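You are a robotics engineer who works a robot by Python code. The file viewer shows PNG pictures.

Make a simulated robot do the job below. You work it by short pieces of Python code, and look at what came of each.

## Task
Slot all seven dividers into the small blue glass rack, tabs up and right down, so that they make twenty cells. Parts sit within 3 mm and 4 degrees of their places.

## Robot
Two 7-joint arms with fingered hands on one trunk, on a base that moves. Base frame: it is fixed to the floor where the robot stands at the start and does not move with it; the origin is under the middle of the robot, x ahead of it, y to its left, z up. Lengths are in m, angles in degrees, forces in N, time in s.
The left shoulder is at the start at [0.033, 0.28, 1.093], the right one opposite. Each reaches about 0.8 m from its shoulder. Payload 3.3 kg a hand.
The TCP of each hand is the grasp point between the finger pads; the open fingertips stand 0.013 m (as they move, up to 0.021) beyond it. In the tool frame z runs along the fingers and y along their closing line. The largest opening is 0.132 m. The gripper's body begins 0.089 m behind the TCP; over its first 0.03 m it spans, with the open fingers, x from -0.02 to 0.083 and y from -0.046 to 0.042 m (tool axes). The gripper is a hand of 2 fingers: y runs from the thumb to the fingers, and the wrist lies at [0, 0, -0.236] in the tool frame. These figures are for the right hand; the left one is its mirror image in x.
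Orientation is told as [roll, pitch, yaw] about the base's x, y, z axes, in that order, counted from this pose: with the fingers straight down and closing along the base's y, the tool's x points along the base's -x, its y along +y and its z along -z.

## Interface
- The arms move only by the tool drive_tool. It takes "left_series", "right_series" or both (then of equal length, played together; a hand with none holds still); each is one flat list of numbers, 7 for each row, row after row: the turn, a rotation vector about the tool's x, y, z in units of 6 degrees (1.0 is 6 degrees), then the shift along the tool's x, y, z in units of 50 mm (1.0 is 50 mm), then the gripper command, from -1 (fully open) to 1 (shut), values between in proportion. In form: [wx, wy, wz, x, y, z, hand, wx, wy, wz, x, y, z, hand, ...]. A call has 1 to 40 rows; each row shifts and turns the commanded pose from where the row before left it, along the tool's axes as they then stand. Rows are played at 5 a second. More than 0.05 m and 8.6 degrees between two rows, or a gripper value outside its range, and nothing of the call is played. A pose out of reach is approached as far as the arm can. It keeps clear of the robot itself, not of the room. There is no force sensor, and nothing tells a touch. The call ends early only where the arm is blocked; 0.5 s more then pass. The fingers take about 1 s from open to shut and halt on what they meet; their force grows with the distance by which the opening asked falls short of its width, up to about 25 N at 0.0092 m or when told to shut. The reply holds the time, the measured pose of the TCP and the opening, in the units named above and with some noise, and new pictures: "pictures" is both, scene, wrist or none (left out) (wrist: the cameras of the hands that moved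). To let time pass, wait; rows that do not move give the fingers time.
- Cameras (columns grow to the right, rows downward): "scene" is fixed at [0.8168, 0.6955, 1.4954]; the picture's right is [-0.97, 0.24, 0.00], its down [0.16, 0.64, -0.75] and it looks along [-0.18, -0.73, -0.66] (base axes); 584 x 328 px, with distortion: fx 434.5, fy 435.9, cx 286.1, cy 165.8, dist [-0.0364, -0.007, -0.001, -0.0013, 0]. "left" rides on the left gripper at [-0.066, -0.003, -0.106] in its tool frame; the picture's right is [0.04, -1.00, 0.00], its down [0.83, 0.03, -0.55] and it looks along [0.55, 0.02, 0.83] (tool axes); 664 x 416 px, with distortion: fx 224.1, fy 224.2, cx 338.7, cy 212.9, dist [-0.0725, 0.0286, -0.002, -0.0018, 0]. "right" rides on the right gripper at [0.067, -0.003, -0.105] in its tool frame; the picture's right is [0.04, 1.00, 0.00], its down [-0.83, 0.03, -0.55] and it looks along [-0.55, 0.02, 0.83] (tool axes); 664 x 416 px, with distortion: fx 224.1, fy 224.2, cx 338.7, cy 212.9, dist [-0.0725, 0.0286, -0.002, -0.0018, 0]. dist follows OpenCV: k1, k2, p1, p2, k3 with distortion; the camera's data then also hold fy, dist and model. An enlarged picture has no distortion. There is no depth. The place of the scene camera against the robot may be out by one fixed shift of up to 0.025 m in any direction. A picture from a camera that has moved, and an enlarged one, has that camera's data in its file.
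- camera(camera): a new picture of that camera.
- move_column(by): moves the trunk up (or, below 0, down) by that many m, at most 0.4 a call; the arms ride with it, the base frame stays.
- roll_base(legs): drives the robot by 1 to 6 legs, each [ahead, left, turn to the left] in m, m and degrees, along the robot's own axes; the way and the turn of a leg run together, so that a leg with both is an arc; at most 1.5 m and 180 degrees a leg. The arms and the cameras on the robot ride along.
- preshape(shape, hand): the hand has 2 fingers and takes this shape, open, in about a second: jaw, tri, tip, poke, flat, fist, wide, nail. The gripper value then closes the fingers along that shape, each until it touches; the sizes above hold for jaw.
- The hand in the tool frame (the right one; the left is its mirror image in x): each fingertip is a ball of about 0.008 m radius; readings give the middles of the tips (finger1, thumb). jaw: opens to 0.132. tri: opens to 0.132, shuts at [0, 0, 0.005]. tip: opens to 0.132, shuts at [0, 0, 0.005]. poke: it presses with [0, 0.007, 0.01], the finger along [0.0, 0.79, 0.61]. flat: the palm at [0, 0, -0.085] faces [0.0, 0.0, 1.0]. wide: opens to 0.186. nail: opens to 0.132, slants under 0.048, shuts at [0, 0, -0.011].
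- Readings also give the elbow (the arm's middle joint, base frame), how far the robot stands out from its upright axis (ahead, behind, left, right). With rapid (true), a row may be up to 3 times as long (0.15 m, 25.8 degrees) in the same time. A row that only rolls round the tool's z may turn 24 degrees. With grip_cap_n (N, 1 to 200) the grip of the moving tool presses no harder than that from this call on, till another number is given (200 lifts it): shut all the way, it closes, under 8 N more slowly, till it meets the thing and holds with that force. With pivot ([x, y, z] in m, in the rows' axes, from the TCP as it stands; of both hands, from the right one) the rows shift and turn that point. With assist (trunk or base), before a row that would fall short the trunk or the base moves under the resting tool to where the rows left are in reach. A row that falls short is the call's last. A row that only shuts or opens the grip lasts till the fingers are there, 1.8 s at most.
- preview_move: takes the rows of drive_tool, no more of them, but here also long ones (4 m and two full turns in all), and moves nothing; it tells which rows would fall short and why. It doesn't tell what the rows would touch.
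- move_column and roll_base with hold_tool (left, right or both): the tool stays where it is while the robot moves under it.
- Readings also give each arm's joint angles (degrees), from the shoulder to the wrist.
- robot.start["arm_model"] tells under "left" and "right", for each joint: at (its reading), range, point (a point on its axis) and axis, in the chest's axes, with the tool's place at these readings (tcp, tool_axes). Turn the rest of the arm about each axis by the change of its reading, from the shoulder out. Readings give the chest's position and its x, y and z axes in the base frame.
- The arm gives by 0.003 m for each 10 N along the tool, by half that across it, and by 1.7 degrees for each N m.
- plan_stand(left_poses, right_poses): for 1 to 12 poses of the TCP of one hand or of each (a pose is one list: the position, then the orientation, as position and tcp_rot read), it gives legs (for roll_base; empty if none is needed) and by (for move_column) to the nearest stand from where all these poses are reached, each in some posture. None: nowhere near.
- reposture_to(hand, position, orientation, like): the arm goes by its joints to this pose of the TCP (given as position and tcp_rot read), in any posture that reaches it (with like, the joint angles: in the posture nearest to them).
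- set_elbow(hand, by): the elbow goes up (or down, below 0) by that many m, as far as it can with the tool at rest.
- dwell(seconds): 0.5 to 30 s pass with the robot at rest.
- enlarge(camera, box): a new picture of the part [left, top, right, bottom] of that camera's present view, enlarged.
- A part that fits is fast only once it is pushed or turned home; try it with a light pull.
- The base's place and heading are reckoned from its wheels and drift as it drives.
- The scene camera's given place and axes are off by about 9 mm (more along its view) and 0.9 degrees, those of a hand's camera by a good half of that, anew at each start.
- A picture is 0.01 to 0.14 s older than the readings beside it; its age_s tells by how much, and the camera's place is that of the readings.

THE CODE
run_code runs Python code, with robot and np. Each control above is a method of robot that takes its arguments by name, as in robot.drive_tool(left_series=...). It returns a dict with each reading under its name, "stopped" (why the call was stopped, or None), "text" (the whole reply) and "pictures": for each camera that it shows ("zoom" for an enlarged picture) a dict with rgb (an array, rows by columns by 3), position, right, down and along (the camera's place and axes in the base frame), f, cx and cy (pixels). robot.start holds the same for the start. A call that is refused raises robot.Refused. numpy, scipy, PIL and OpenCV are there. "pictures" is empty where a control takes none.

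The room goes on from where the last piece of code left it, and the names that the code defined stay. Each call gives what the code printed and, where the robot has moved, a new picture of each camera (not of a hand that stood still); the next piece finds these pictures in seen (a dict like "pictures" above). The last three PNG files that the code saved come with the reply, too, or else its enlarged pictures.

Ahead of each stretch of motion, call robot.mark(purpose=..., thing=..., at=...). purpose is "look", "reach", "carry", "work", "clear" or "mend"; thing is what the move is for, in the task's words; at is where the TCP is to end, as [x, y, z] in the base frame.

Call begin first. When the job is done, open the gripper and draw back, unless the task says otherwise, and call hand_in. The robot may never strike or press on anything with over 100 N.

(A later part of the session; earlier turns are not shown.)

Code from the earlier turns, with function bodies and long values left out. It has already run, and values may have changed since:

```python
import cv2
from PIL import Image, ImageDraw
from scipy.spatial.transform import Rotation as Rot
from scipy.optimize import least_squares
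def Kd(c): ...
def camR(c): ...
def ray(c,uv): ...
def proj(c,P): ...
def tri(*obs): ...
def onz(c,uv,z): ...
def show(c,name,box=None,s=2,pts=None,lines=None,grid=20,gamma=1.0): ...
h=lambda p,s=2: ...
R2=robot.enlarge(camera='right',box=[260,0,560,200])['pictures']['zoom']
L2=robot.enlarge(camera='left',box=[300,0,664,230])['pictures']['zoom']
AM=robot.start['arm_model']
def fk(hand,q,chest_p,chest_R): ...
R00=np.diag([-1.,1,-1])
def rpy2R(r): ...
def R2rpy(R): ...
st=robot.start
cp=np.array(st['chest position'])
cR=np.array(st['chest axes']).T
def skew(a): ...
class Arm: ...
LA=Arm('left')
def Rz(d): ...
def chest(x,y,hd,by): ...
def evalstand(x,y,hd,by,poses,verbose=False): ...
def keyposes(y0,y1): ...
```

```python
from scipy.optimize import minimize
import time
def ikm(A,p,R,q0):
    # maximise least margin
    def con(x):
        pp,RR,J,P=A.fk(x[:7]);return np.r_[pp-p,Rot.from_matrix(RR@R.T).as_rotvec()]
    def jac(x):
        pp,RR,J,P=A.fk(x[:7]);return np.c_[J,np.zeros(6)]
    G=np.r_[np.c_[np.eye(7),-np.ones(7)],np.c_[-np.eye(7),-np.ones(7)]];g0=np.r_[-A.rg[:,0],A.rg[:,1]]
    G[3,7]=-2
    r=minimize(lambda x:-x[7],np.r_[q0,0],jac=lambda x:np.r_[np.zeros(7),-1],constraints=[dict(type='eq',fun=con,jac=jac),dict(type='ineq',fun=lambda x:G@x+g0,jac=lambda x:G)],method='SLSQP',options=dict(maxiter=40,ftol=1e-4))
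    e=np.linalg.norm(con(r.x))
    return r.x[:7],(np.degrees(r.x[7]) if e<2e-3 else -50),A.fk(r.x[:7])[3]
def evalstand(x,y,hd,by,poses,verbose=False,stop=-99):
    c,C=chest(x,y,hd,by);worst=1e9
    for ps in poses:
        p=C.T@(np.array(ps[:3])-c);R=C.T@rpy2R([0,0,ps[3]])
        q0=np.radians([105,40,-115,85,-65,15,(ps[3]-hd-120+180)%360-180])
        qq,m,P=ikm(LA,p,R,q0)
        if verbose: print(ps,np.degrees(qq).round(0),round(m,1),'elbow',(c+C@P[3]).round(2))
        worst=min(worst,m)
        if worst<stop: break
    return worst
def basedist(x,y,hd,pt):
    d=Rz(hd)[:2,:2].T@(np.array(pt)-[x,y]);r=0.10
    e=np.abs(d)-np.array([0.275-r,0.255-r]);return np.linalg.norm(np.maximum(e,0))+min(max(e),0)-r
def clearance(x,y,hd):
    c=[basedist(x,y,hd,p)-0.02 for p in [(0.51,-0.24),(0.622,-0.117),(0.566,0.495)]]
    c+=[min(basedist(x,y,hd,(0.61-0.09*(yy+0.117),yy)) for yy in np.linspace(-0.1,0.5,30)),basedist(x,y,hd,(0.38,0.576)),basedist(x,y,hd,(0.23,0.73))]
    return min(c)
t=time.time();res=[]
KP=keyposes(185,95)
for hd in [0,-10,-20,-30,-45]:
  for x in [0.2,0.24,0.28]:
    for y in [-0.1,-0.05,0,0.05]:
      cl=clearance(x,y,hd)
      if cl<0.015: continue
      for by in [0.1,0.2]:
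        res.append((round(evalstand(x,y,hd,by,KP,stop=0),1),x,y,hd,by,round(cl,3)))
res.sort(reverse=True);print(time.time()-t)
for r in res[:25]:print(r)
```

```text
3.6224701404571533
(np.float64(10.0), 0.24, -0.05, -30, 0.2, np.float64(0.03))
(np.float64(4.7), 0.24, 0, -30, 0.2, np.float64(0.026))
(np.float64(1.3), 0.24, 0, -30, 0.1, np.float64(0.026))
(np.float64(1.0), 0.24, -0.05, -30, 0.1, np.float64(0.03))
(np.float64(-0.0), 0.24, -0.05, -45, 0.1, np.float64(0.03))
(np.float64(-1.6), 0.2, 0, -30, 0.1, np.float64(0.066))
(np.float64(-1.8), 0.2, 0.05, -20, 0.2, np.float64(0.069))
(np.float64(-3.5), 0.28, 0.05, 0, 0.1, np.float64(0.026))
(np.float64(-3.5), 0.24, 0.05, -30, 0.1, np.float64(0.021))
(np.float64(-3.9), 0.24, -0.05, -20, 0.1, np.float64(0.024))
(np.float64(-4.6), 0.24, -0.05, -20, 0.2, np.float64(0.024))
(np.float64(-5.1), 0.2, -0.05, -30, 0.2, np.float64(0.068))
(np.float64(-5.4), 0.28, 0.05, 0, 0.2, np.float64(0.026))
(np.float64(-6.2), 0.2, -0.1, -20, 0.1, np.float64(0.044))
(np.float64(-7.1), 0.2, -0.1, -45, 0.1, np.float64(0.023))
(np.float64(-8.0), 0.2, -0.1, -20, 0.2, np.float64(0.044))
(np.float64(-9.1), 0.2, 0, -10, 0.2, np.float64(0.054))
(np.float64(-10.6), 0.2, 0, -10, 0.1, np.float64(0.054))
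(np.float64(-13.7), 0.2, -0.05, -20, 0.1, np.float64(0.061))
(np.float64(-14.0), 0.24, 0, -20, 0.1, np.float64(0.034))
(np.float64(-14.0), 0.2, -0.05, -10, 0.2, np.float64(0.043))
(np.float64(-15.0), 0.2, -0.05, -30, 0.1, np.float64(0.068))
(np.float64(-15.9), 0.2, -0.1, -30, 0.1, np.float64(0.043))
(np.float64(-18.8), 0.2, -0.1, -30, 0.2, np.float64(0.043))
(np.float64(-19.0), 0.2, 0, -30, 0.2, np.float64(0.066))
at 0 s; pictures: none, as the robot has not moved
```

```python
res=[]
for hd in [-25,-30,-35,-40]:
  for x in [0.22,0.24,0.25]:
    for y in [-0.08,-0.06,-0.04,-0.02,0]:
      cl=clearance(x,y,hd)
      if cl<0.015: continue
      for by in [0.15,0.2,0.25]:
        res.append((round(float(evalstand(x,y,hd,by,KP,stop=0)),1),x,y,hd,by,round(float(cl),3)))
res.sort(reverse=True)
for r in res[:15]:print(r)
evalstand(*res[0][1:5],KP,True)
print()
evalstand(0.24,-0.05,-30,0.2,KP,True)
```

```text
(12.3, 0.25, -0.04, -30, 0.25, 0.02)
(11.9, 0.25, -0.06, -25, 0.2, 0.017)
(11.4, 0.22, -0.02, -30, 0.2, 0.047)
(11.3, 0.24, -0.06, -30, 0.2, 0.029)
(10.9, 0.24, -0.02, -30, 0.25, 0.028)
(10.2, 0.25, -0.02, -30, 0.25, 0.018)
(10.2, 0.22, -0.04, -30, 0.2, 0.049)
(9.8, 0.24, -0.06, -30, 0.25, 0.029)
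(9.7, 0.25, -0.04, -25, 0.2, 0.023)
(8.5, 0.22, -0.02, -35, 0.2, 0.046)
(7.8, 0.22, -0.02, -30, 0.15, 0.047)
(7.2, 0.22, 0, -35, 0.25, 0.044)
(7.0, 0.22, -0.04, -30, 0.15, 0.049)
(6.6, 0.24, -0.02, -30, 0.2, 0.028)
(6.6, 0.24, -0.06, -30, 0.15, 0.029)
[0.772, 0.068, 0.97, 185] [ 104.   44. -125.   97.  -62.    4.   86.] 22.2 elbow [0.71 0.23 1.37]
[0.772, 0.068, 0.86, 185] [  82.   40. -117.   80.  -54.   -3.   76.] 29.6 elbow [0.7  0.21 1.28]
[0.76, -0.113, 0.86, 185] [  82.    2. -126.   44.  -55.   16.   86.] 20.9 elbow [0.66 0.03 1.27]
[0.76, -0.113, 0.97, 185] [  99.    9. -124.   67.  -61.   18.   95.] 22.9 elbow [0.68 0.06 1.36]
[0.742, 0.425, 0.97, 185] [  1. 106. -44.  90. -43.  16.  36.] 40.7 elbow [0.58 0.42 1.41]
[0.742, 0.425, 0.85, 185] [  63.   83. -112.   72.  -38.   11.   30.] 34.8 elbow [0.6  0.41 1.3 ]
[0.756, 0.27, 0.85, 185] [  72.   72. -111.   87.  -48.   -5.   50.] 35.9 elbow [0.64 0.37 1.29]
[0.87, 0.32, 0.97, 95] [ 100.   63. -128.   56.  -65.   20.  -59.] 19.4 elbow [0.67 0.33 1.34]
[0.87, 0.32, 0.85, 95] [  74.   51. -130.   35.  -41.   32.  -50.] 16.6 elbow [0.68 0.28 1.26]
[0.63, 0.3, 0.85, 95] [  63.   87. -116.  113.  -36.  -21.  -39.] 30.9 elbow [0.59 0.42 1.31]
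[0.63, 0.3, 0.97, 95] [  86.  103. -104.  132.  -72.  -13.  -29.] 12.3 elbow [0.53 0.46 1.34]

[0.772, 0.068, 0.97, 185] [ 114.   46. -128.   99.  -65.   10.   86.] 19.0 elbow [0.69 0.24 1.35]
[0.772, 0.068, 0.86, 185] [  92.   44. -121.   87.  -58.    0.   79.] 26.1 elbow [0.7  0.22 1.27]
[0.76, -0.113, 0.86, 185] [  89.    8. -122.   55.  -59.   14.   87.] 24.5 elbow [0.67 0.05 1.26]
[0.76, -0.113, 0.97, 185] [ 107.   12. -126.   71.  -63.   23.   96.] 21.4 elbow [0.67 0.06 1.34]
[0.742, 0.425, 0.97, 185] [  5. 112. -43.  89. -49.  22.  34.] 35.4 elbow [0.56 0.41 1.38]
[0.742, 0.425, 0.85, 185] [  78.   89. -114.   74.  -51.   10.   23.] 33.0 elbow [0.58 0.41 1.27]
[0.756, 0.27, 0.85, 185] [  88.   76. -119.   92.  -56.   -2.   50.] 28.4 elbow [0.63 0.37 1.27]
[0.87, 0.32, 0.97, 95] [ 110.   62. -134.   52.  -71.   24.  -64.] 13.1 elbow [0.67 0.31 1.32]
[0.87, 0.32, 0.85, 95] [  83.   54. -129.   38.  -51.   31.  -58.] 18.1 elbow [0.68 0.28 1.24]
[0.63, 0.3, 0.85, 95] [  83.   96. -122.  119.  -51.  -18.  -39.] 25.2 elbow [0.55 0.43 1.28]
[0.63, 0.3, 0.97, 95] [ 62. 108. -73. 134. -74.  -3. -28.] 10.0 elbow [0.51 0.45 1.33]
at 0 s; pictures: none, as the robot has not moved
```

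```python
robot.mark(purpose='reach',thing='green long divider',at=[0.69,-0.07,1.226])
r=robot.move_column(by=0.2);print(r['text'])
R3=robot.enlarge(camera='right',box=[300,170,560,330])['pictures']['zoom']
r=robot.roll_base(legs=[[0.233,0.029,-30]]);print(r['text'])
```

```text
clock: 2.9
left_position: [0.419, 0.199, 1.2259]
left_tcp_rot: [-0.2, 0.1, -0.1]
left_gripper_width: 0.1316
left_shape: jaw
left_fingertips: [[0.0, 0.0741, 0.0049], [-0.0004, -0.0749, 0.0052]]
left_joint angles: [138.9, 9.7, -123.2, 75.6, -84.0, 51.1, -126.0]
left_elbow: [0.2266, 0.3065, 1.4981]
right_position: [0.3944, -0.1104, 1.2702]
right_tcp_rot: [-0.1, 0.1, 0.0]
right_gripper_width: 0.1319
right_shape: jaw
right_fingertips: [[0.0002, 0.0744, 0.0049], [-0.0003, -0.0745, 0.0062]]
right_joint angles: [145.9, -8.4, -128.9, 63.7, -83.5, 68.3, 55.1]
right_elbow: [0.2, -0.2168, 1.5177]
trunk travel left (down, up): [-0.575, 0.186]
robot x, y, heading: [0.0007, 0.0023, 0.3]
stands out: [0.51, 0.28, 0.381, 0.338]
chest position: [0.0073, -0.0002, 1.2913]
chest axes: [[0.9999, 0.0, -0.0113], [0.0, 1.0, -0.0006], [0.0113, 0.0006, 0.9999]]
clock: 5.4
left_position: [0.694, -0.0668, 1.227]
left_tcp_rot: [-0.1, 0.0, -29.6]
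left_gripper_width: 0.1316
left_shape: jaw
left_fingertips: [[0.0, 0.0741, 0.0049], [-0.0004, -0.0749, 0.0052]]
left_joint angles: [139.0, 9.8, -123.0, 75.8, -84.0, 51.0, -125.8]
left_elbow: [0.5834, 0.1188, 1.501]
right_position: [0.5206, -0.324, 1.2735]
right_tcp_rot: [-0.2, 0.0, -29.6]
right_gripper_width: 0.1319
right_shape: jaw
right_fingertips: [[0.0002, 0.0744, 0.0049], [-0.0003, -0.0745, 0.0062]]
right_joint angles: [146.2, -8.3, -128.9, 63.9, -83.6, 68.4, 55.1]
right_elbow: [0.2986, -0.32, 1.5176]
trunk travel left (down, up): [-0.574, 0.187]
robot x, y, heading: [0.2304, -0.0313, -29.4]
stands out: [0.509, 0.298, 0.382, 0.338]
chest position: [0.2376, -0.0359, 1.2925]
chest axes: [[0.8693, -0.4941, -0.0105], [0.4941, 0.8694, -0.0008], [0.0095, -0.0046, 0.9999]]
at 5 s; pictures: scene, right, left, 020_zoom.png
```

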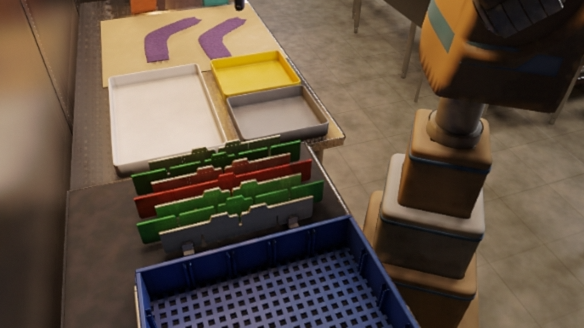

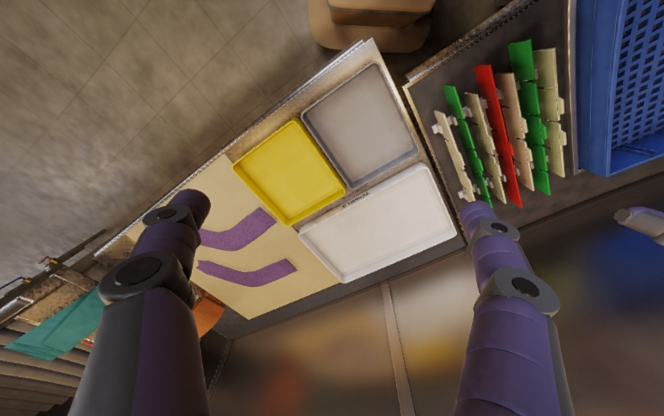

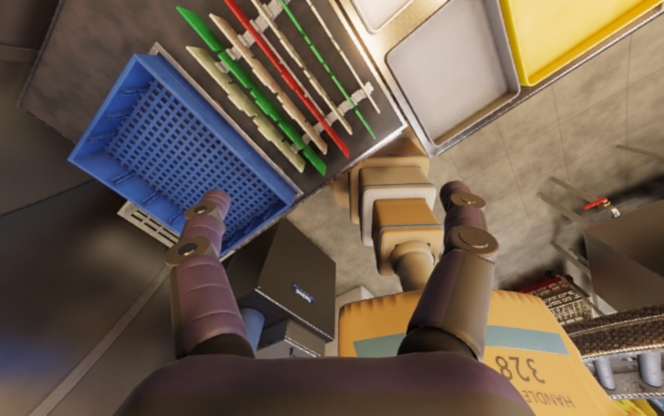

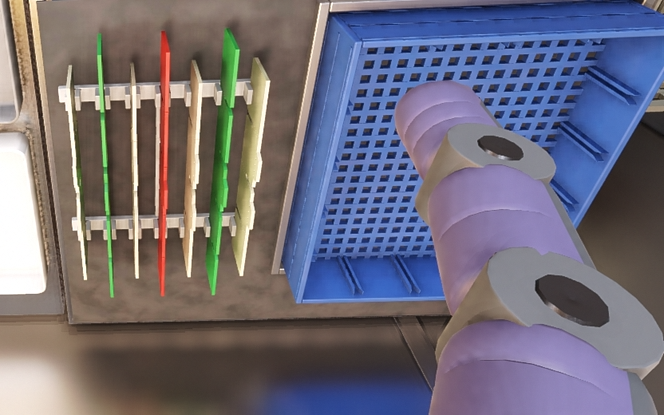

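```python
VIEWS={}
def handpose(hand='left',n=6):
    P=[];Q=[]
    for i in range(n):
        r=robot.camera(camera=hand)
        if hand+'_position' in r:
            P.append(r[hand+'_position']);Q.append(r[hand+'_tcp_rot'])
    return r,P,Q
r,P,Q=handpose();print(r.keys());print(P,Q)
for i in range(4):
    c=robot.camera(camera='left')['pictures']['left'];print(c['position'],c['right'],c['along'])
z=robot.enlarge(camera='left',box=[60,30,320,260])['pictures']['zoom'];print({k:v for k,v in z.items() if k!='rgb'})
z=robot.enlarge(camera='left',box=[160,0,400,180])['pictures']['zoom'];print({k:v for k,v in z.items() if k!='rgb'})
z=robot.enlarge(camera='left',box=[60,100,170,170])['pictures']['zoom'];print({k:v for k,v in z.items() if k!='rgb'})
```

```text
dict_keys(['stopped', 'text', 'taken', 'pictures'])
[] []
[ 0.751  -0.1017  1.3329] [-0.5286 -0.8489  0.0022] [-0.4704  0.2907 -0.8332]
[ 0.751  -0.1017  1.3329] [-0.5286 -0.8489  0.0022] [-0.4704  0.2907 -0.8332]
[ 0.751  -0.1017  1.3329] [-0.5286 -0.8489  0.0022] [-0.4704  0.2907 -0.8332]
[ 0.751  -0.1017  1.3329] [-0.5286 -0.8489  0.0022] [-0.4704  0.2907 -0.8332]
{'position': array([ 0.751 , -0.1017,  1.3329]), 'right': array([-0.5286, -0.8489,  0.0022]), 'down': array([-0.7066,  0.4413,  0.553 ]), 'along': array([-0.4704,  0.2907, -0.8332]), 'f': 388.3, 'cx': 598.2, 'cy': 328.8, 'age_s': 0.038}
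{'position': array([ 0.751 , -0.1017,  1.3329]), 'right': array([-0.5286, -0.8489,  0.0022]), 'down': array([-0.7066,  0.4413,  0.553 ]), 'along': array([-0.4704,  0.2907, -0.8332]), 'f': 493.1, 'cx': 465.0, 'cy': 487.5, 'age_s': 0.038}
{'position': array([ 0.751 , -0.1017,  1.3329]), 'right': array([-0.5286, -0.8489,  0.0022]), 'down': array([-0.7066,  0.4413,  0.553 ]), 'along': array([-0.4704,  0.2907, -0.8332]), 'f': 1270.8, 'cx': 1642.0, 'cy': 662.7, 'age_s': 0.038}
at 5 s; pictures: 033_zoom.png, 034_zoom.png, 035_zoom.png
```

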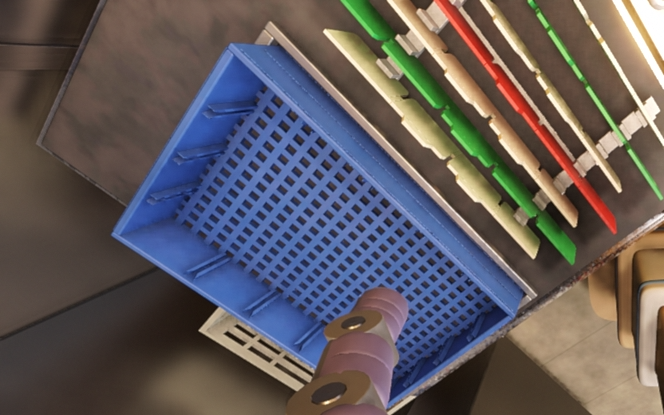

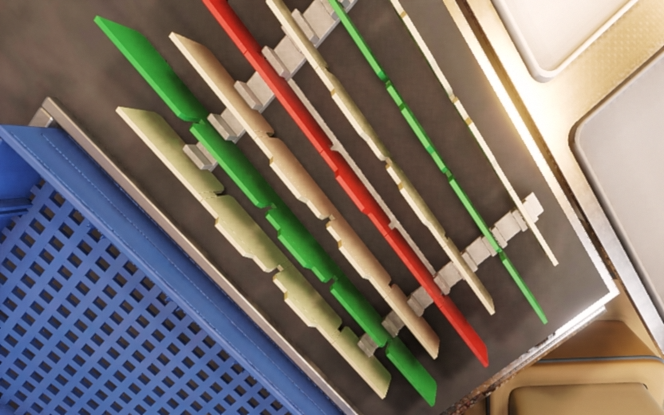

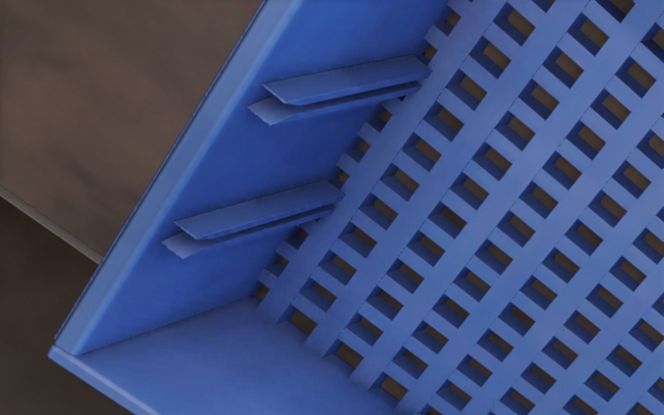

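```python
def mosaic(cam,box=None,zoom=4):
    base=robot.camera(camera=cam)['pictures'][cam]
    H,W=base['rgb'].shape[:2]
    if box is None: box=[0,0,W,H]
    tw,th=W/zoom,H/zoom
    nx=max(1,int(np.ceil((box[2]-box[0]-tw)/(tw*0.9)))+1);ny=max(1,int(np.ceil((box[3]-box[1]-th)/(th*0.9)))+1)
    tiles=[]
    for y in np.linspace(box[1],max(box[1],box[3]-th),ny):
        for x in np.linspace(box[0],max(box[0],box[2]-tw),nx):
            tiles.append(robot.enlarge(camera=cam,box=[int(x),int(y),int(min(W,x+tw)),int(min(H,y+th))])['pictures']['zoom'])
    F=base['f']*zoom
    xs=[];ys=[]
    for t in tiles:
        h_,w_=t['rgb'].shape[:2]
        xs+=[(-t['cx'])/t['f']*F,(w_-t['cx'])/t['f']*F];ys+=[(-t['cy'])/t['f']*F,(h_-t['cy'])/t['f']*F]
    cx,cy=-np.floor(min(xs)),-np.floor(min(ys));Wm,Hm=int(max(xs)+cx),int(max(ys)+cy)
    acc=np.zeros((Hm,Wm,3),np.float32);wt=np.zeros((Hm,Wm),np.float32)
    for t in tiles:
        s=F/t['f'];M=np.array([[s,0,cx-s*t['cx']],[0,s,cy-s*t['cy']]])
        h_,w_=t['rgb'].shape[:2]
        yy,xx=np.mgrid[:h_,:w_];w=(np.minimum(np.minimum(xx,w_-1-xx),np.minimum(yy,h_-1-yy)).clip(0,40)**2).astype(np.float32)
        ww=cv2.warpAffine(w,M,(Wm,Hm));im=cv2.warpAffine(t['rgb'].astype(np.float32),M,(Wm,Hm),flags=cv2.INTER_CUBIC,borderMode=cv2.BORDER_REPLICATE)
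        acc+=im*ww[...,None];wt+=ww
    out=(acc/np.maximum(wt,1e-6)[...,None]).clip(0,255).astype(np.uint8)
    return dict(position=base['position'],right=base['right'],down=base['down'],along=base['along'],f=F,cx=cx,cy=cy,rgb=out,cam=cam,base=base)
t=time.time()
VIEWS['L1']=mosaic('left',[50,0,400,270],5)
VIEWS['S1']=mosaic('scene',[120,125,430,328],4)
VIEWS['R1']=mosaic('right',[420,0,664,230],5)
print(time.time()-t,[v['rgb'].shape for v in VIEWS.values()])
show(VIEWS['L1'],'a.png',s=1,grid=100);show(VIEWS['S1'],'b.png',s=1,grid=100,gamma=0.7);show(VIEWS['R1'],'c.png',s=1,grid=100)
```

```text
18.91338038444519 [(1409, 1831, 3), (818, 1259, 3), (1203, 1282, 3)]
at 5 s; pictures: a.png, b.png, c.png
```

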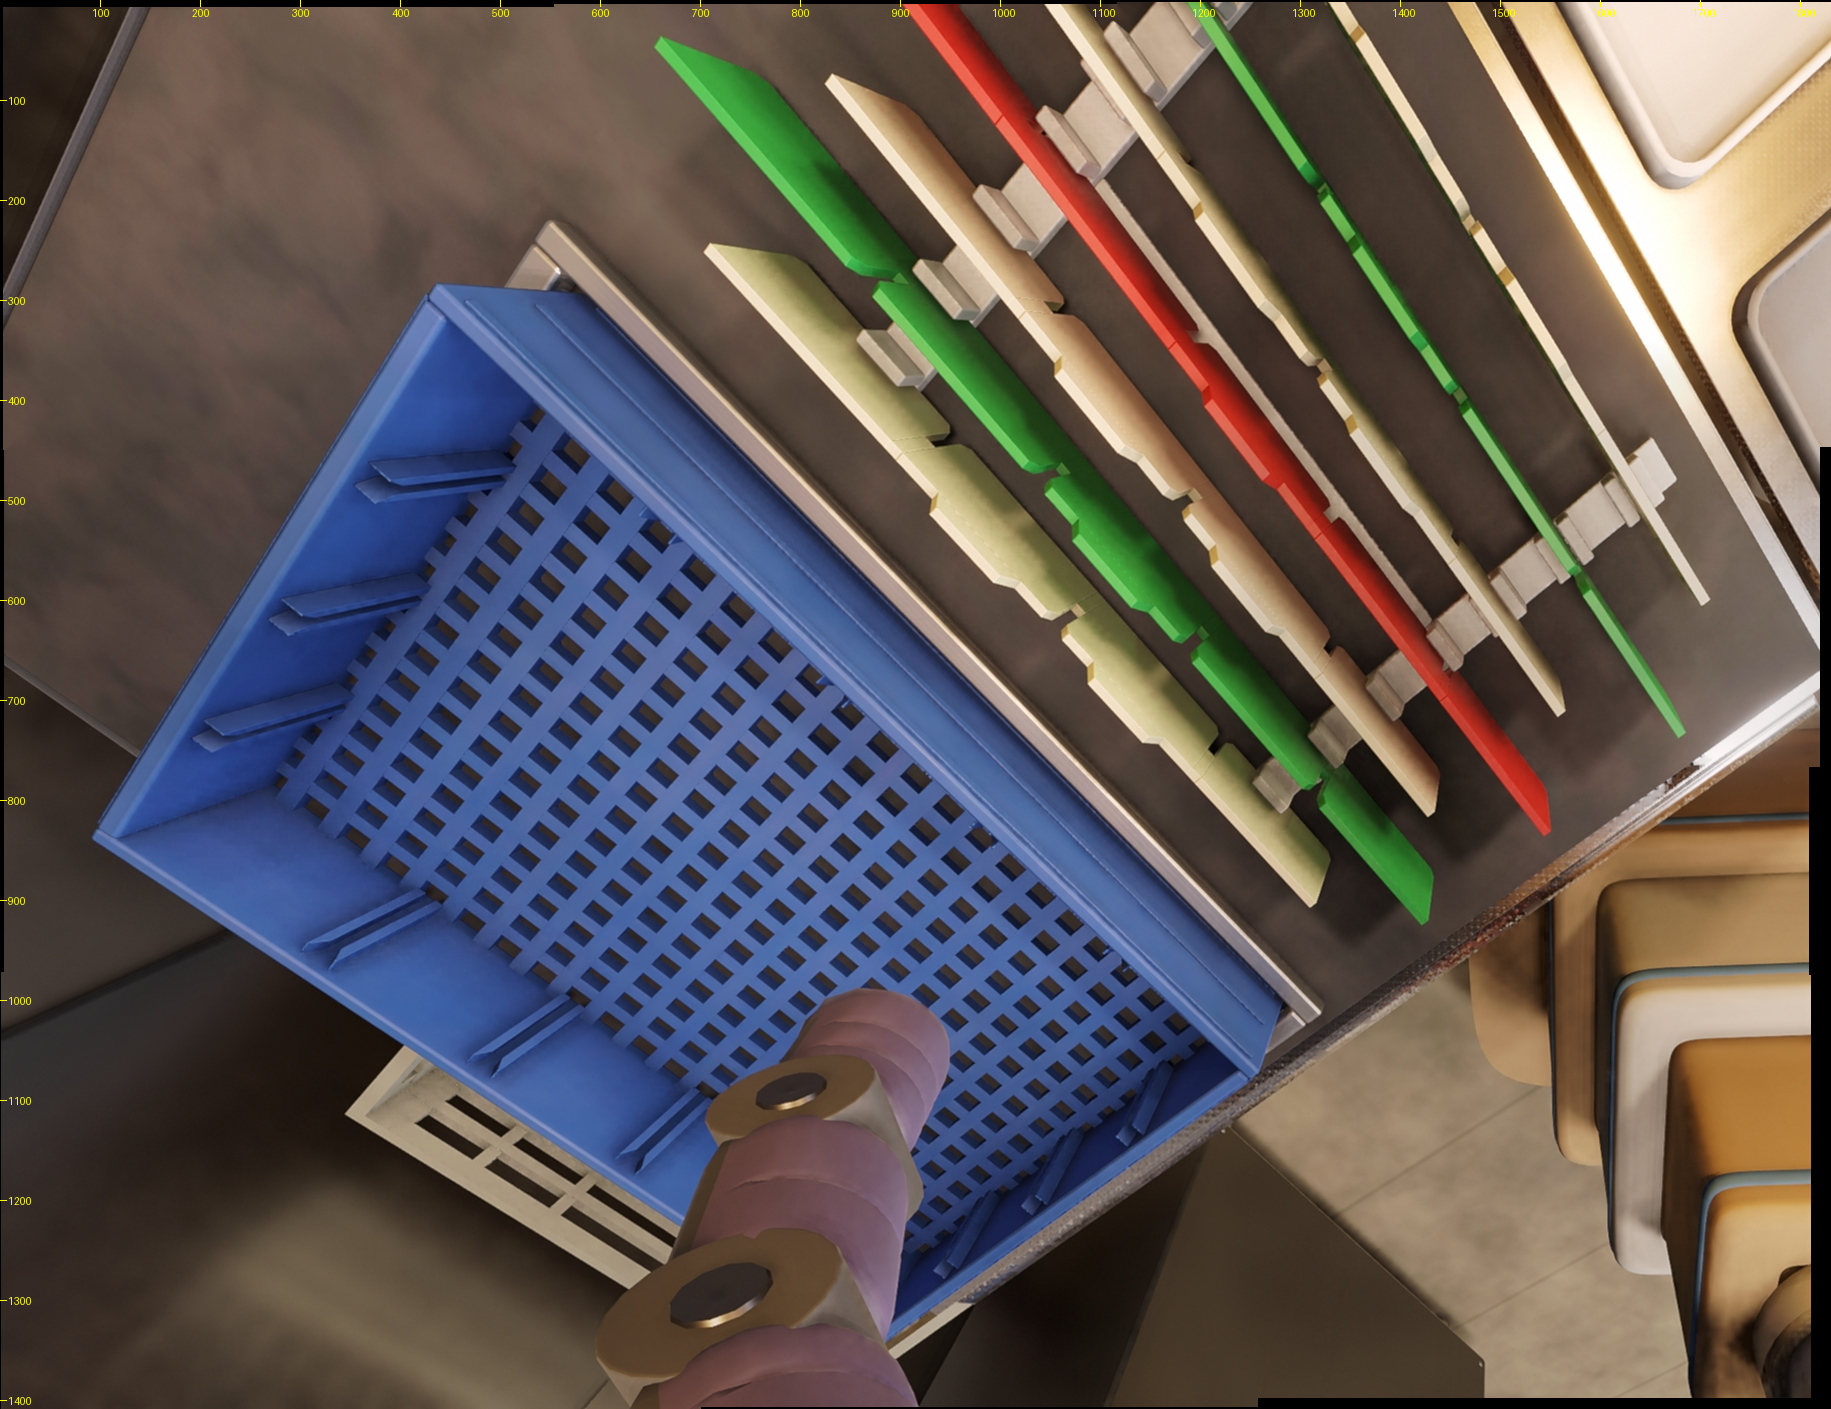

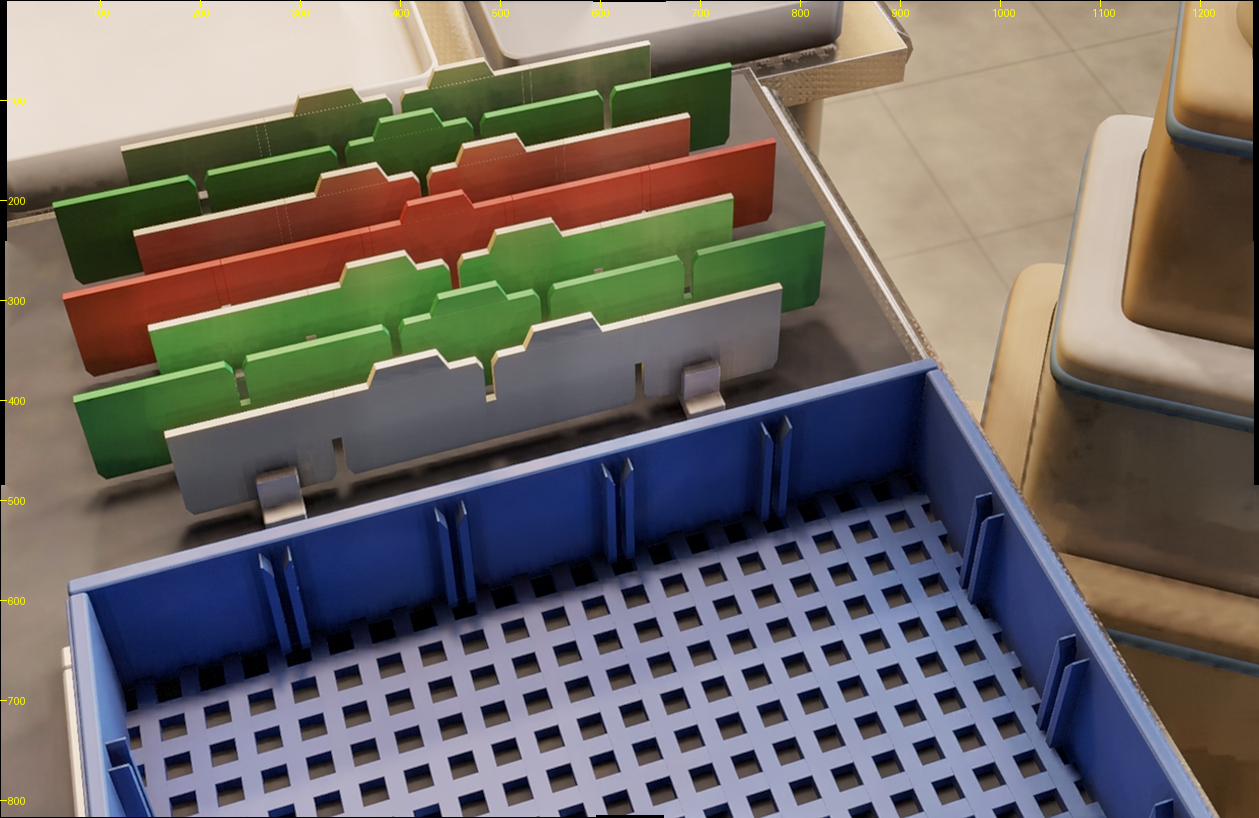

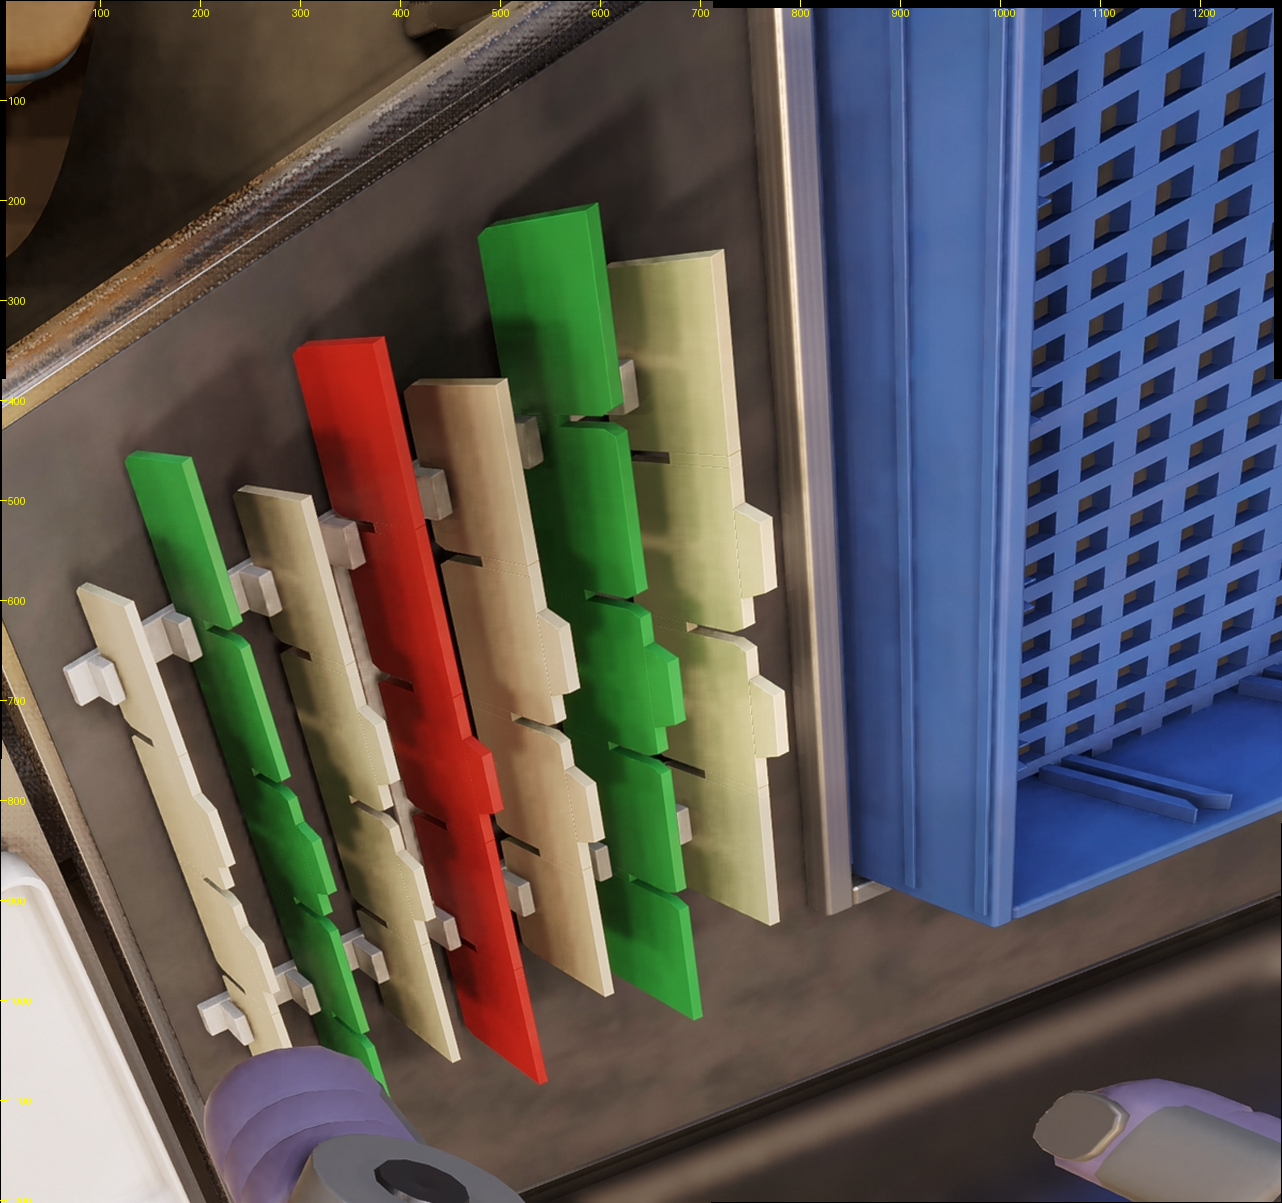

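```python
def corr(c,d):
    # d: shift (camera axes, m) and rotvec (camera axes)
    R=camR(c);o=dict(c);o['position']=np.array(c['position'])+R.T@d[:3]
    R2=Rot.from_rotvec(d[3:6]).as_matrix().T@R;o['right'],o['down'],o['along']=R2;return o
def pj(c,P):
    Q=(np.atleast_2d(P)-c['position'])@np.array([c['right'],c['down'],c['along']]).T
    return Q[:,:2]/Q[:,2:]*c['f']+[c['cx'],c['cy']]
obs={'L1':{'1f':(707,248),'1n':(1314,904),'2f':(658,42),'2n':(1425,921),'3f':(829,78),'3n':(1432,813),'4n':(1547,832),'5n':(1561,713),'6n':(1682,735),'7n':(1706,602),'kfm':(437,286),'kfp':(93,836),'knm':(1262,1076)},
'R1':{'1n':(717,252),'1f':(774,923),'2n':(593,206),'2f':(698,1018),'3n':(502,380),'3f':(608,994),'4n':(379,338),'4f':(543,1083),'5n':(305,496),'5f':(456,1060),'6n':(186,458),'7n':(129,602),'kfm':(995,926)},
'S1':{'1n':(780,286),'1f':(165,434),'2n':(824,224),'2f':(74,398),'3n':(732,196),'3f':(149,327),'4n':(774,141),'4f':(63,296),'5n':(689,116),'5f':(134,233),'6n':(730,65),'6f':(53,204),'7n':(649,43),'7f':(122,149),'kfm':(68,583),'knm':(936,360)}}
names=sorted({k for o in obs.values() for k in o})
def unpack(x):
    P={n:np.r_[x[20+2*i:22+2*i],x[19] if n[0]=='k' else x[18]] for i,n in enumerate(names)}
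    return {v:corr(VIEWS[v],x[6*j:6*j+6]) for j,v in enumerate(['L1','R1','S1'])},P
def res(x):
    C,P=unpack(x);r=[]
    for v,o in obs.items():
        for n,uv in o.items(): r+=list(pj(C[v],P[n])[0]-uv)
    r+=list(x[:18]/np.array([.003]*3+[.005]*3+[.003]*3+[.005]*3+[.015]*3+[.01]*3))
    return np.array(r)
x0=np.r_[np.zeros(18),0.86,0.877,np.concatenate([onz(*[(VIEWS[v],o[n]) for v,o in obs.items() if n in o][0],0.86)[:2] for n in names])]
s=least_squares(res,x0,x_scale=0.01);C0,P0=unpack(s.x);print(np.abs(s.fun).max(),s.fun.std());print(s.x[:18].reshape(3,6))
for n in names: print(n,P0[n])
for i in '1234567':
    d=P0[i+'f']-P0[i+'n'];print(i,(P0[i+'f']+P0[i+'n'])/2,np.linalg.norm(d),np.degrees(np.arctan2(d[1],d[0])))
d=P0['kfm']-P0['knm'];e=P0['kfp']-P0['kfm'];print(np.linalg.norm(d),np.degrees(np.arctan2(d[1],d[0])),np.linalg.norm(e),np.degrees(np.arctan2(e[1],e[0])),(P0['kfp']+P0['knm'])/2)
def rect(c,O,U,V,ur,vr,ppm=3,name=None,gamma=1,step=10,lines=None):
    us=np.arange(ur[0],ur[1],1/ppm);vs=np.arange(vr[1],vr[0],-1/ppm)
    uu,vv=np.meshgrid(us,vs);P=O+uu.reshape(-1,1)*U/1000+vv.reshape(-1,1)*V/1000
    q=pj(c,P).astype(np.float32).reshape(len(vs),len(us),2)
    im=cv2.remap(c['rgb'],q[...,0],q[...,1],cv2.INTER_CUBIC)
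    I=Image.fromarray((255*(im/255.)**gamma).astype(np.uint8));D=ImageDraw.Draw(I)
    for u in range(int(np.ceil(ur[0]/step))*step,int(ur[1]),step):
        X=(u-ur[0])*ppm;D.line([X,0,X,6],fill=(255,255,0))
        if u%(2*step)==0:D.text((X-8,7),str(u),fill=(255,255,0))
    for v in range(int(np.ceil(vr[0]/step))*step,int(vr[1]),step):
        Y=(vr[1]-v)*ppm;D.line([0,Y,6,Y],fill=(255,255,0));D.text((8,Y-5),str(v),fill=(255,255,0))
    if lines is not None:
        for L in lines: D.line([((p[0]-ur[0])*ppm,(vr[1]-p[1])*ppm) for p in L],fill=(255,0,255))
    if name:I.save(name)
    return np.array(I)
Z=np.array([0,0,1.])
ims=[]
for i,v,sg in [('1','S1',1),('2','S1',1),('2','R1',-1),('3','R1',-1),('4','R1',-1)]:
    U=P0[i+'f']-P0[i+'n'];U/=np.linalg.norm(U);O=(P0[i+'f']+P0[i+'n'])/2+sg*0.002*np.cross(Z,U)
    ims.append(rect(C0[v],O,U,Z,(-200,200),(-70,20),4))
Image.fromarray(np.vstack(ims[:2])).save('a.png');Image.fromarray(np.vstack(ims[2:])).save('b.png')
U=d/np.linalg.norm(d);V=np.cross(Z,U);O=(P0['kfp']+P0['knm'])/2
rect(C0['L1'],O,U,V,(-215,215),(-175,175),3,'c.png');
```

```text
3.0285790530039156 0.7229289191881119
[[ 0.0003  0.0057 -0.0091 -0.0038 -0.0043  0.0003]
 [ 0.     -0.006   0.0088  0.0084 -0.0127 -0.0066]
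 [ 0.0014  0.007  -0.0044 -0.0026 -0.0086 -0.0157]]
1f [0.9295 0.1205 0.8399]
1n [0.6133 0.0896 0.8399]
2f [0.9727 0.0877 0.8399]
2n [0.5774 0.0495 0.8399]
3f [0.9366 0.0468 0.8399]
3n [0.6204 0.0166 0.8399]
4f [0.9803 0.0143 0.8399]
4n [ 0.5844 -0.0239  0.8399]
5f [ 0.9441 -0.0262  0.8399]
5n [ 0.6275 -0.0569  0.8399]
6f [ 0.9875 -0.0598  0.8399]
6n [ 0.5913 -0.0975  0.8399]
7f [ 0.9507 -0.0991  0.8399]
7n [ 0.6348 -0.1302  0.8399]
kfm [0.9699 0.2066 0.8504]
kfp [0.9383 0.5375 0.8504]
knm [0.5545 0.1665 0.8504]
1 [0.7714 0.1051 0.8399] 0.31769010967757666 5.584743270781851
2 [0.775  0.0686 0.8399] 0.39716607454620256 5.5176016724845995
3 [0.7785 0.0317 0.8399] 0.3176981442960848 5.465898928434005
4 [ 0.7824 -0.0048  0.8399] 0.3977148983014345 5.504852429753713
5 [ 0.7858 -0.0415  0.8399] 0.31808254632657335 5.54005984449091
6 [ 0.7894 -0.0787  0.8399] 0.39797043989885744 5.427106846724916
7 [ 0.7927 -0.1147  0.8399] 0.3174545099825281 5.639607638414763
0.41729622177828457 5.511318946813347 0.3324239809266373 95.44887778565165 [0.7464 0.352  0.8504]
at 5 s; pictures: a.png, b.png, c.png
```

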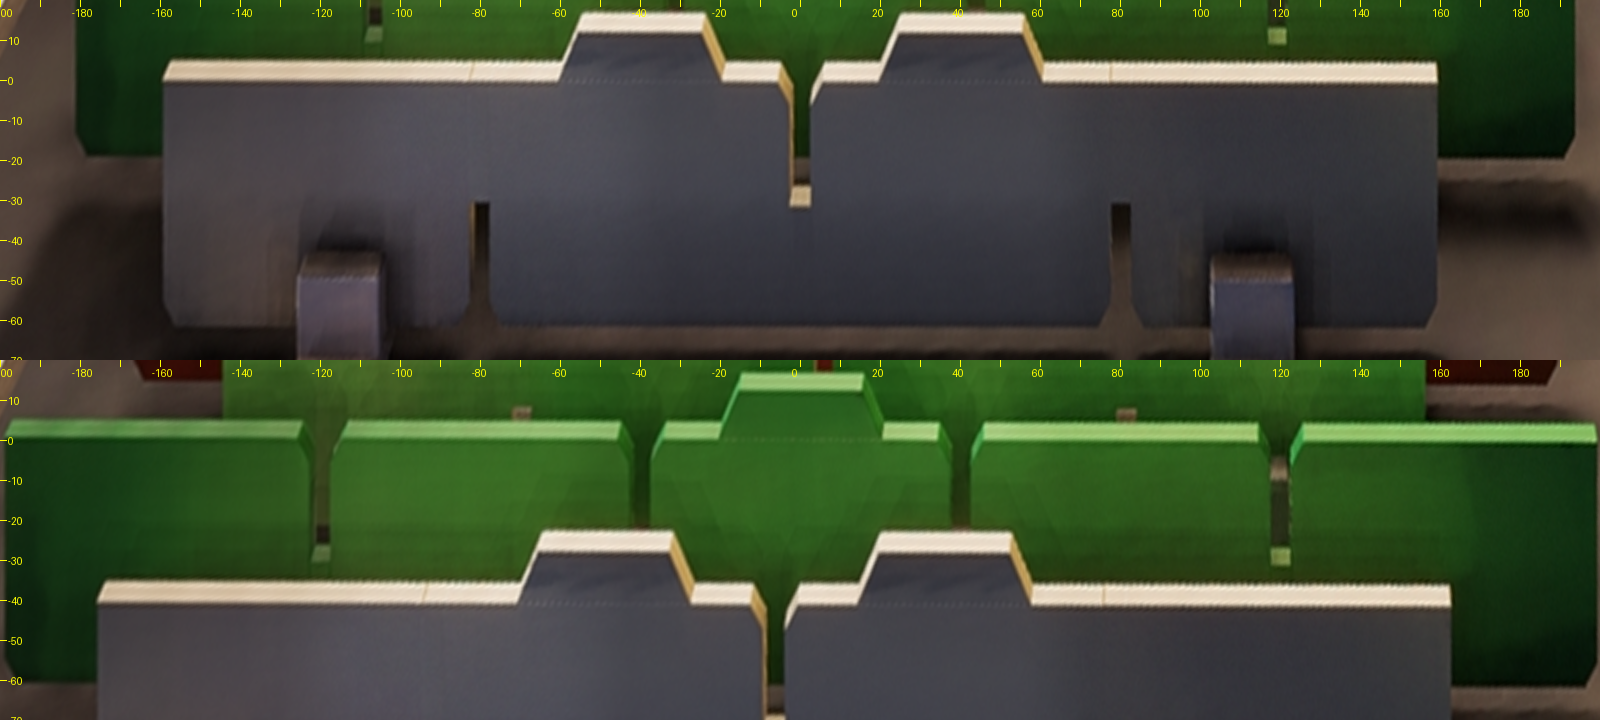

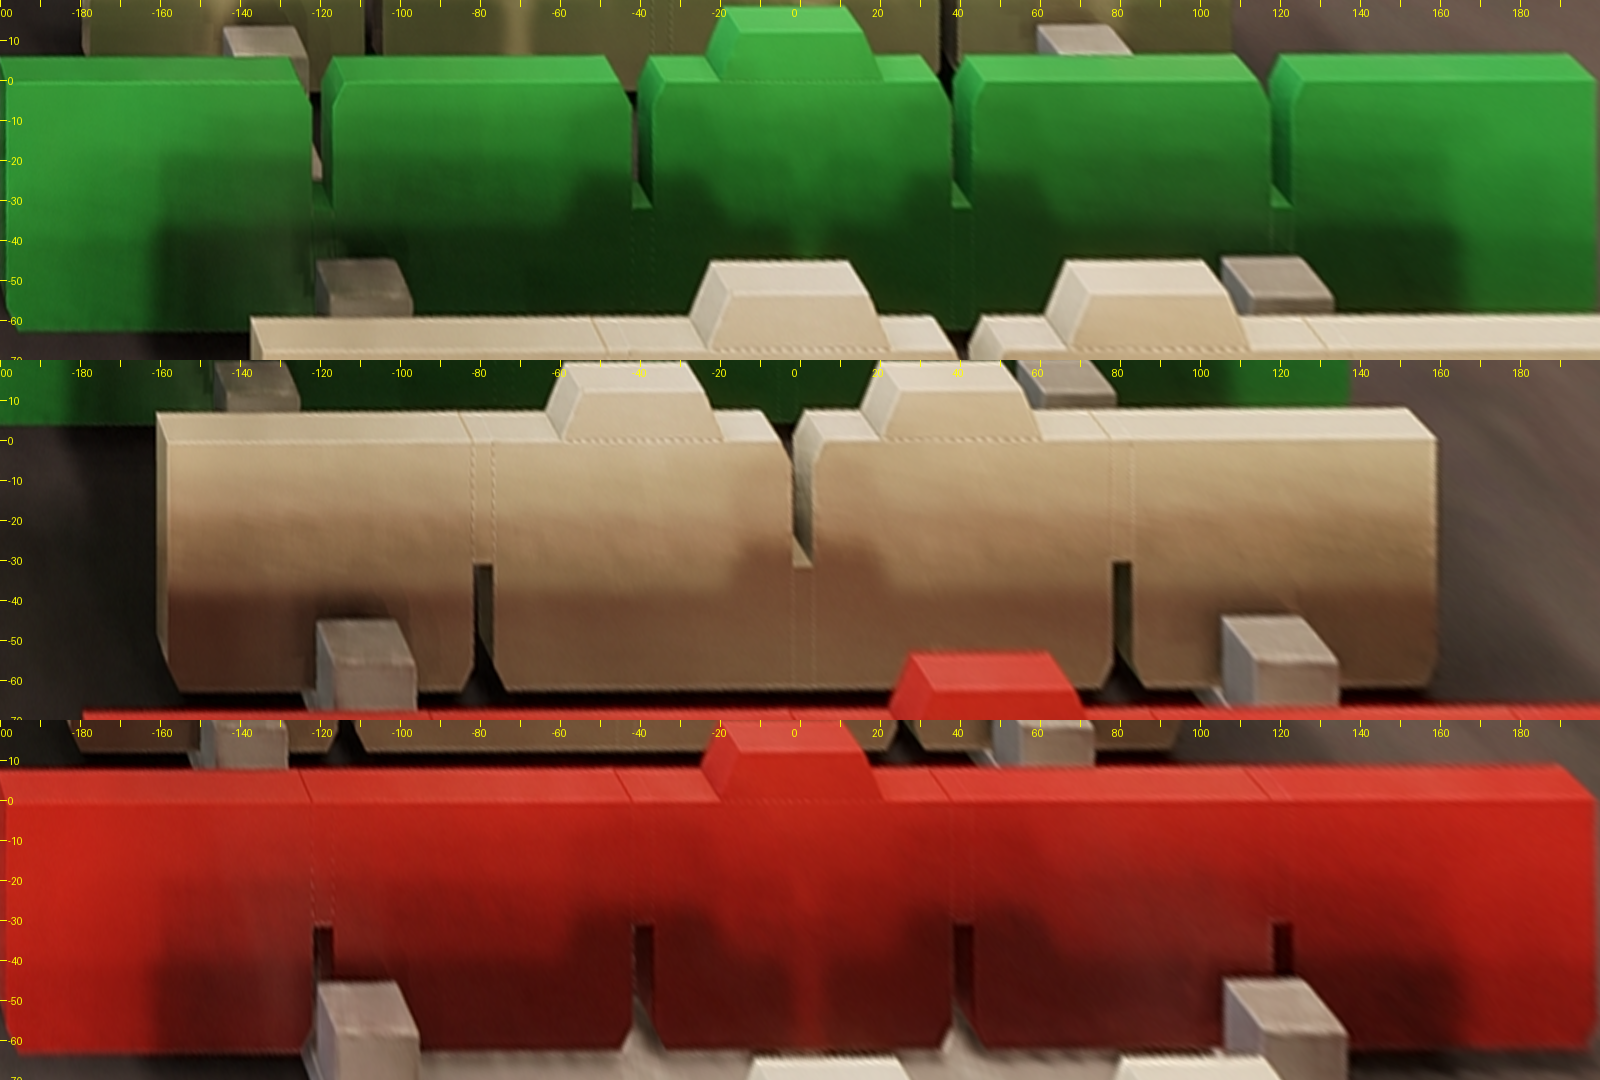

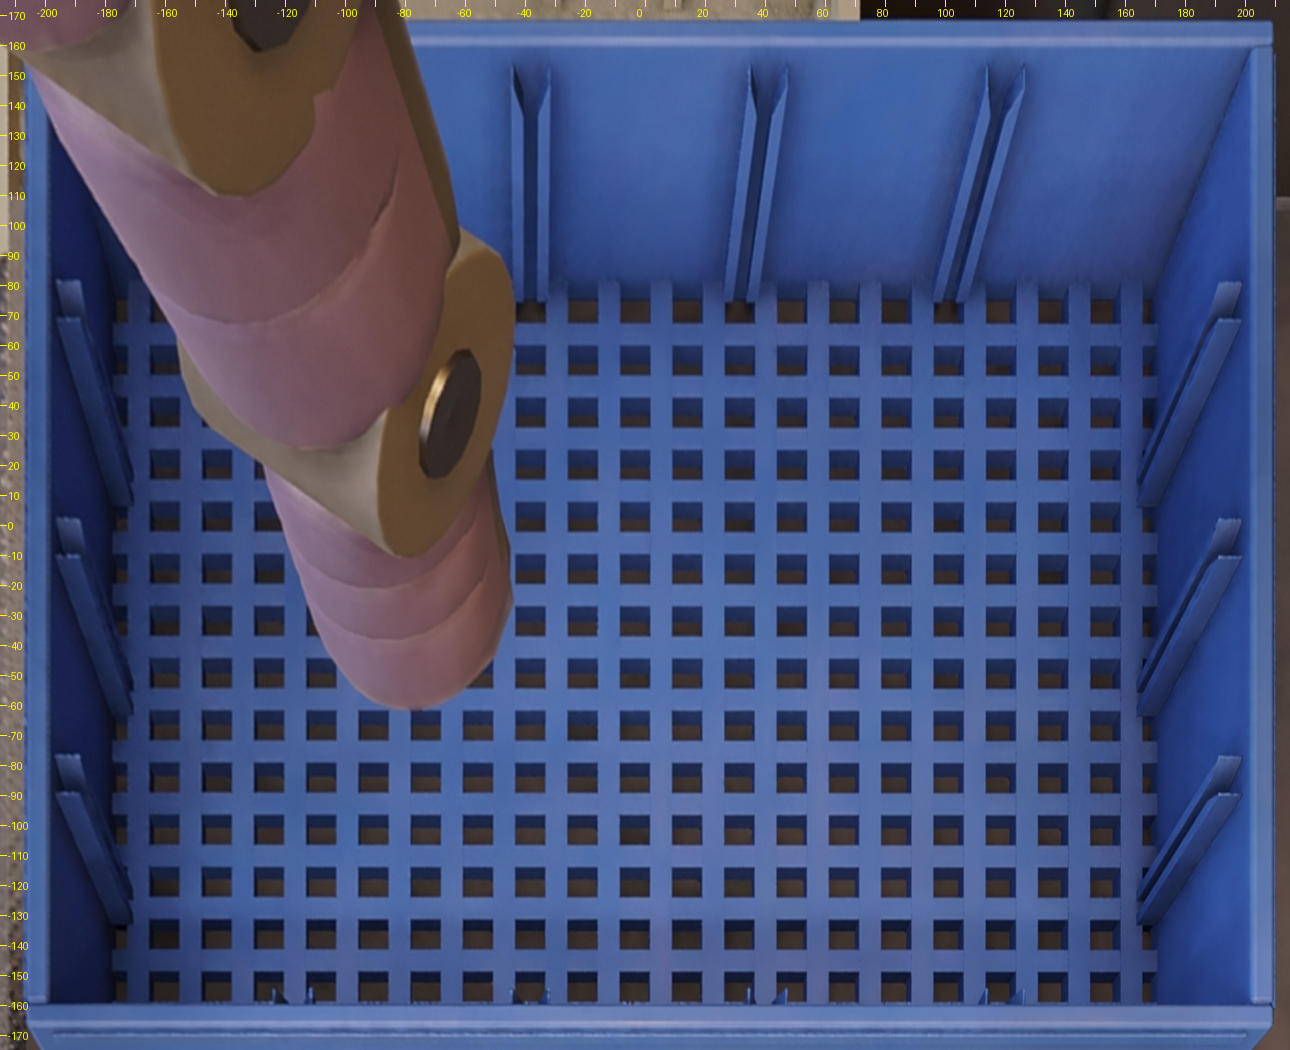

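```python
from scipy.spatial.transform import Slerp
LAST={'r':r if 'left_position' in r else None}
def meas(r): return np.array(r['left_position']),rpy2R(r['left_tcp_rot'])
CMD={'p':np.array([0.694,-0.0668,1.227]),'R':rpy2R([-0.1,0,-29.6]),'g':-1.0}
def gw(w): return 1-2*w/0.132
def rows_from(poses,gs):
    p,R=CMD['p'],CMD['R'];out=[]
    for (p2,R2),g in zip(poses,gs):
        w=np.degrees(Rot.from_matrix(R.T@R2).as_rotvec())/6;d=R.T@(p2-p)/0.05
        out+=list(w)+list(d)+[g];p,R=p2,R2
    return [float(x) for x in out]
def ease(n,a=0.25):
    t=np.linspace(0,1,n*20+1);v=np.minimum(1,np.minimum(t,1-t)/a+0.05);s=np.r_[0,np.cumsum((v[1:]+v[:-1])/2)];return (s/s[-1])[20::20]
def line(p1,R1,n=None,g=None,v=0.035,w=7.5,p0=None,R0=None,g0=None,a=0.25):
    p0=CMD['p'] if p0 is None else p0;R0=CMD['R'] if R0 is None else R0;g0=CMD['g'] if g0 is None else g0
    g=g0 if g is None else g
    p1=np.array(p1,float);rv=Rot.from_matrix(R0.T@R1).as_rotvec()
    if n is None: n=max(1,int(np.ceil(max(np.linalg.norm(p1-p0)/v,np.degrees(np.linalg.norm(rv))/w)/(1-a))))
    ss=ease(n,a) if a>0 else np.arange(1,n+1)/n
    return [(p0+(p1-p0)*s,R0@Rot.from_rotvec(rv*s).as_matrix()) for s in ss],[g0+(g-g0)*s for s in ss]
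def preview(poses,gs): return robot.preview_move(left_series=rows_from(poses,gs))['text']
def go(poses,gs,**kw):
    r=robot.drive_tool(left_series=rows_from(poses,gs),pictures='none',**kw)
    CMD['p'],CMD['R']=poses[-1];CMD['g']=gs[-1];LAST['r']=r
    p,R=meas(r)
    print('t',r['clock'],'stopped',r['stopped'],'pos',p,'rpy',r['left_tcp_rot'],'w',r['left_gripper_width'],'| err mm',((p-CMD['p'])*1000).round(1),'deg',np.degrees(Rot.from_matrix(R@CMD['R'].T).as_rotvec()).round(2))
    print('   q',r['left_joint angles'],'chest',r['chest position'],'base',r['robot x, y, heading'],'tips',r['left_fingertips'])
    if r['stopped']: print(r['text'])
    return r
ps,gs=line([0.745,0.01,1.09],rpy2R([0,0,95]),g=0.2,a=0.15,w=8.2)
print(len(ps));print(preview(ps,gs))
ps2,gs2=line([0.775,0.0686,0.95],rpy2R([0,0,185.5]),g=gw(0.022),p0=ps[-1][0],R0=ps[-1][1],g0=0.2,a=0.15,w=8.2)
print(len(ps2));print(preview(ps+ps2,gs+gs2))
```

```text
18
every row is in reach
left fingertips at the last pose, as now bent (base frame): [[0.67, 0.004, 1.086], [0.819, 0.017, 1.086]]
13
every row is in reach
left fingertips at the last pose, as now bent (base frame): [[0.781, -0.005, 0.946], [0.767, 0.143, 0.946]]
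at 5 s; pictures: scene
```

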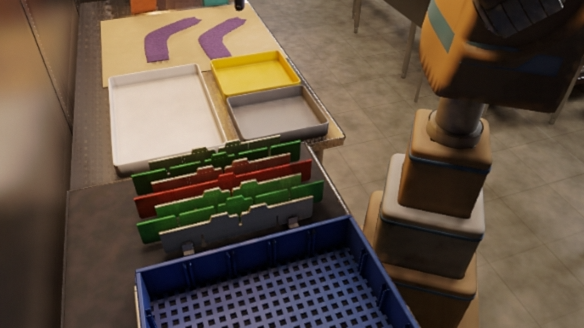

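```python
VIEWS['L1']['tool']=(np.array([0.694,-0.0668,1.227]),rpy2R([-0.1,0,-29.6]))
robot.mark(purpose='reach',thing='green long divider',at=[0.775,0.069,0.85])
r=go(ps,gs)
VIEWS['L2']=mosaic('left',[120,0,580,260],4);VIEWS['L2']['tool']=meas(r)
show(VIEWS['L2'],'a.png',s=1,grid=100)
```

```text
t 9.5 stopped None pos [0.7466 0.0114 1.0896] rpy [0.1, 0.0, 95.2] w 0.0523 | err mm [ 1.6  1.4 -0.4] deg [-0.01  0.1   0.2 ]
   q [123.6, 31.1, -121.9, 93.0, -75.1, 27.1, 2.4] chest [0.2379, -0.0347, 1.2925] base [0.2301, -0.0311, -29.4] tips [[-0.0001, 0.0347, 0.0043], [0.0006, -0.0351, 0.0052]]
at 9 s; pictures: scene, left, a.png
```

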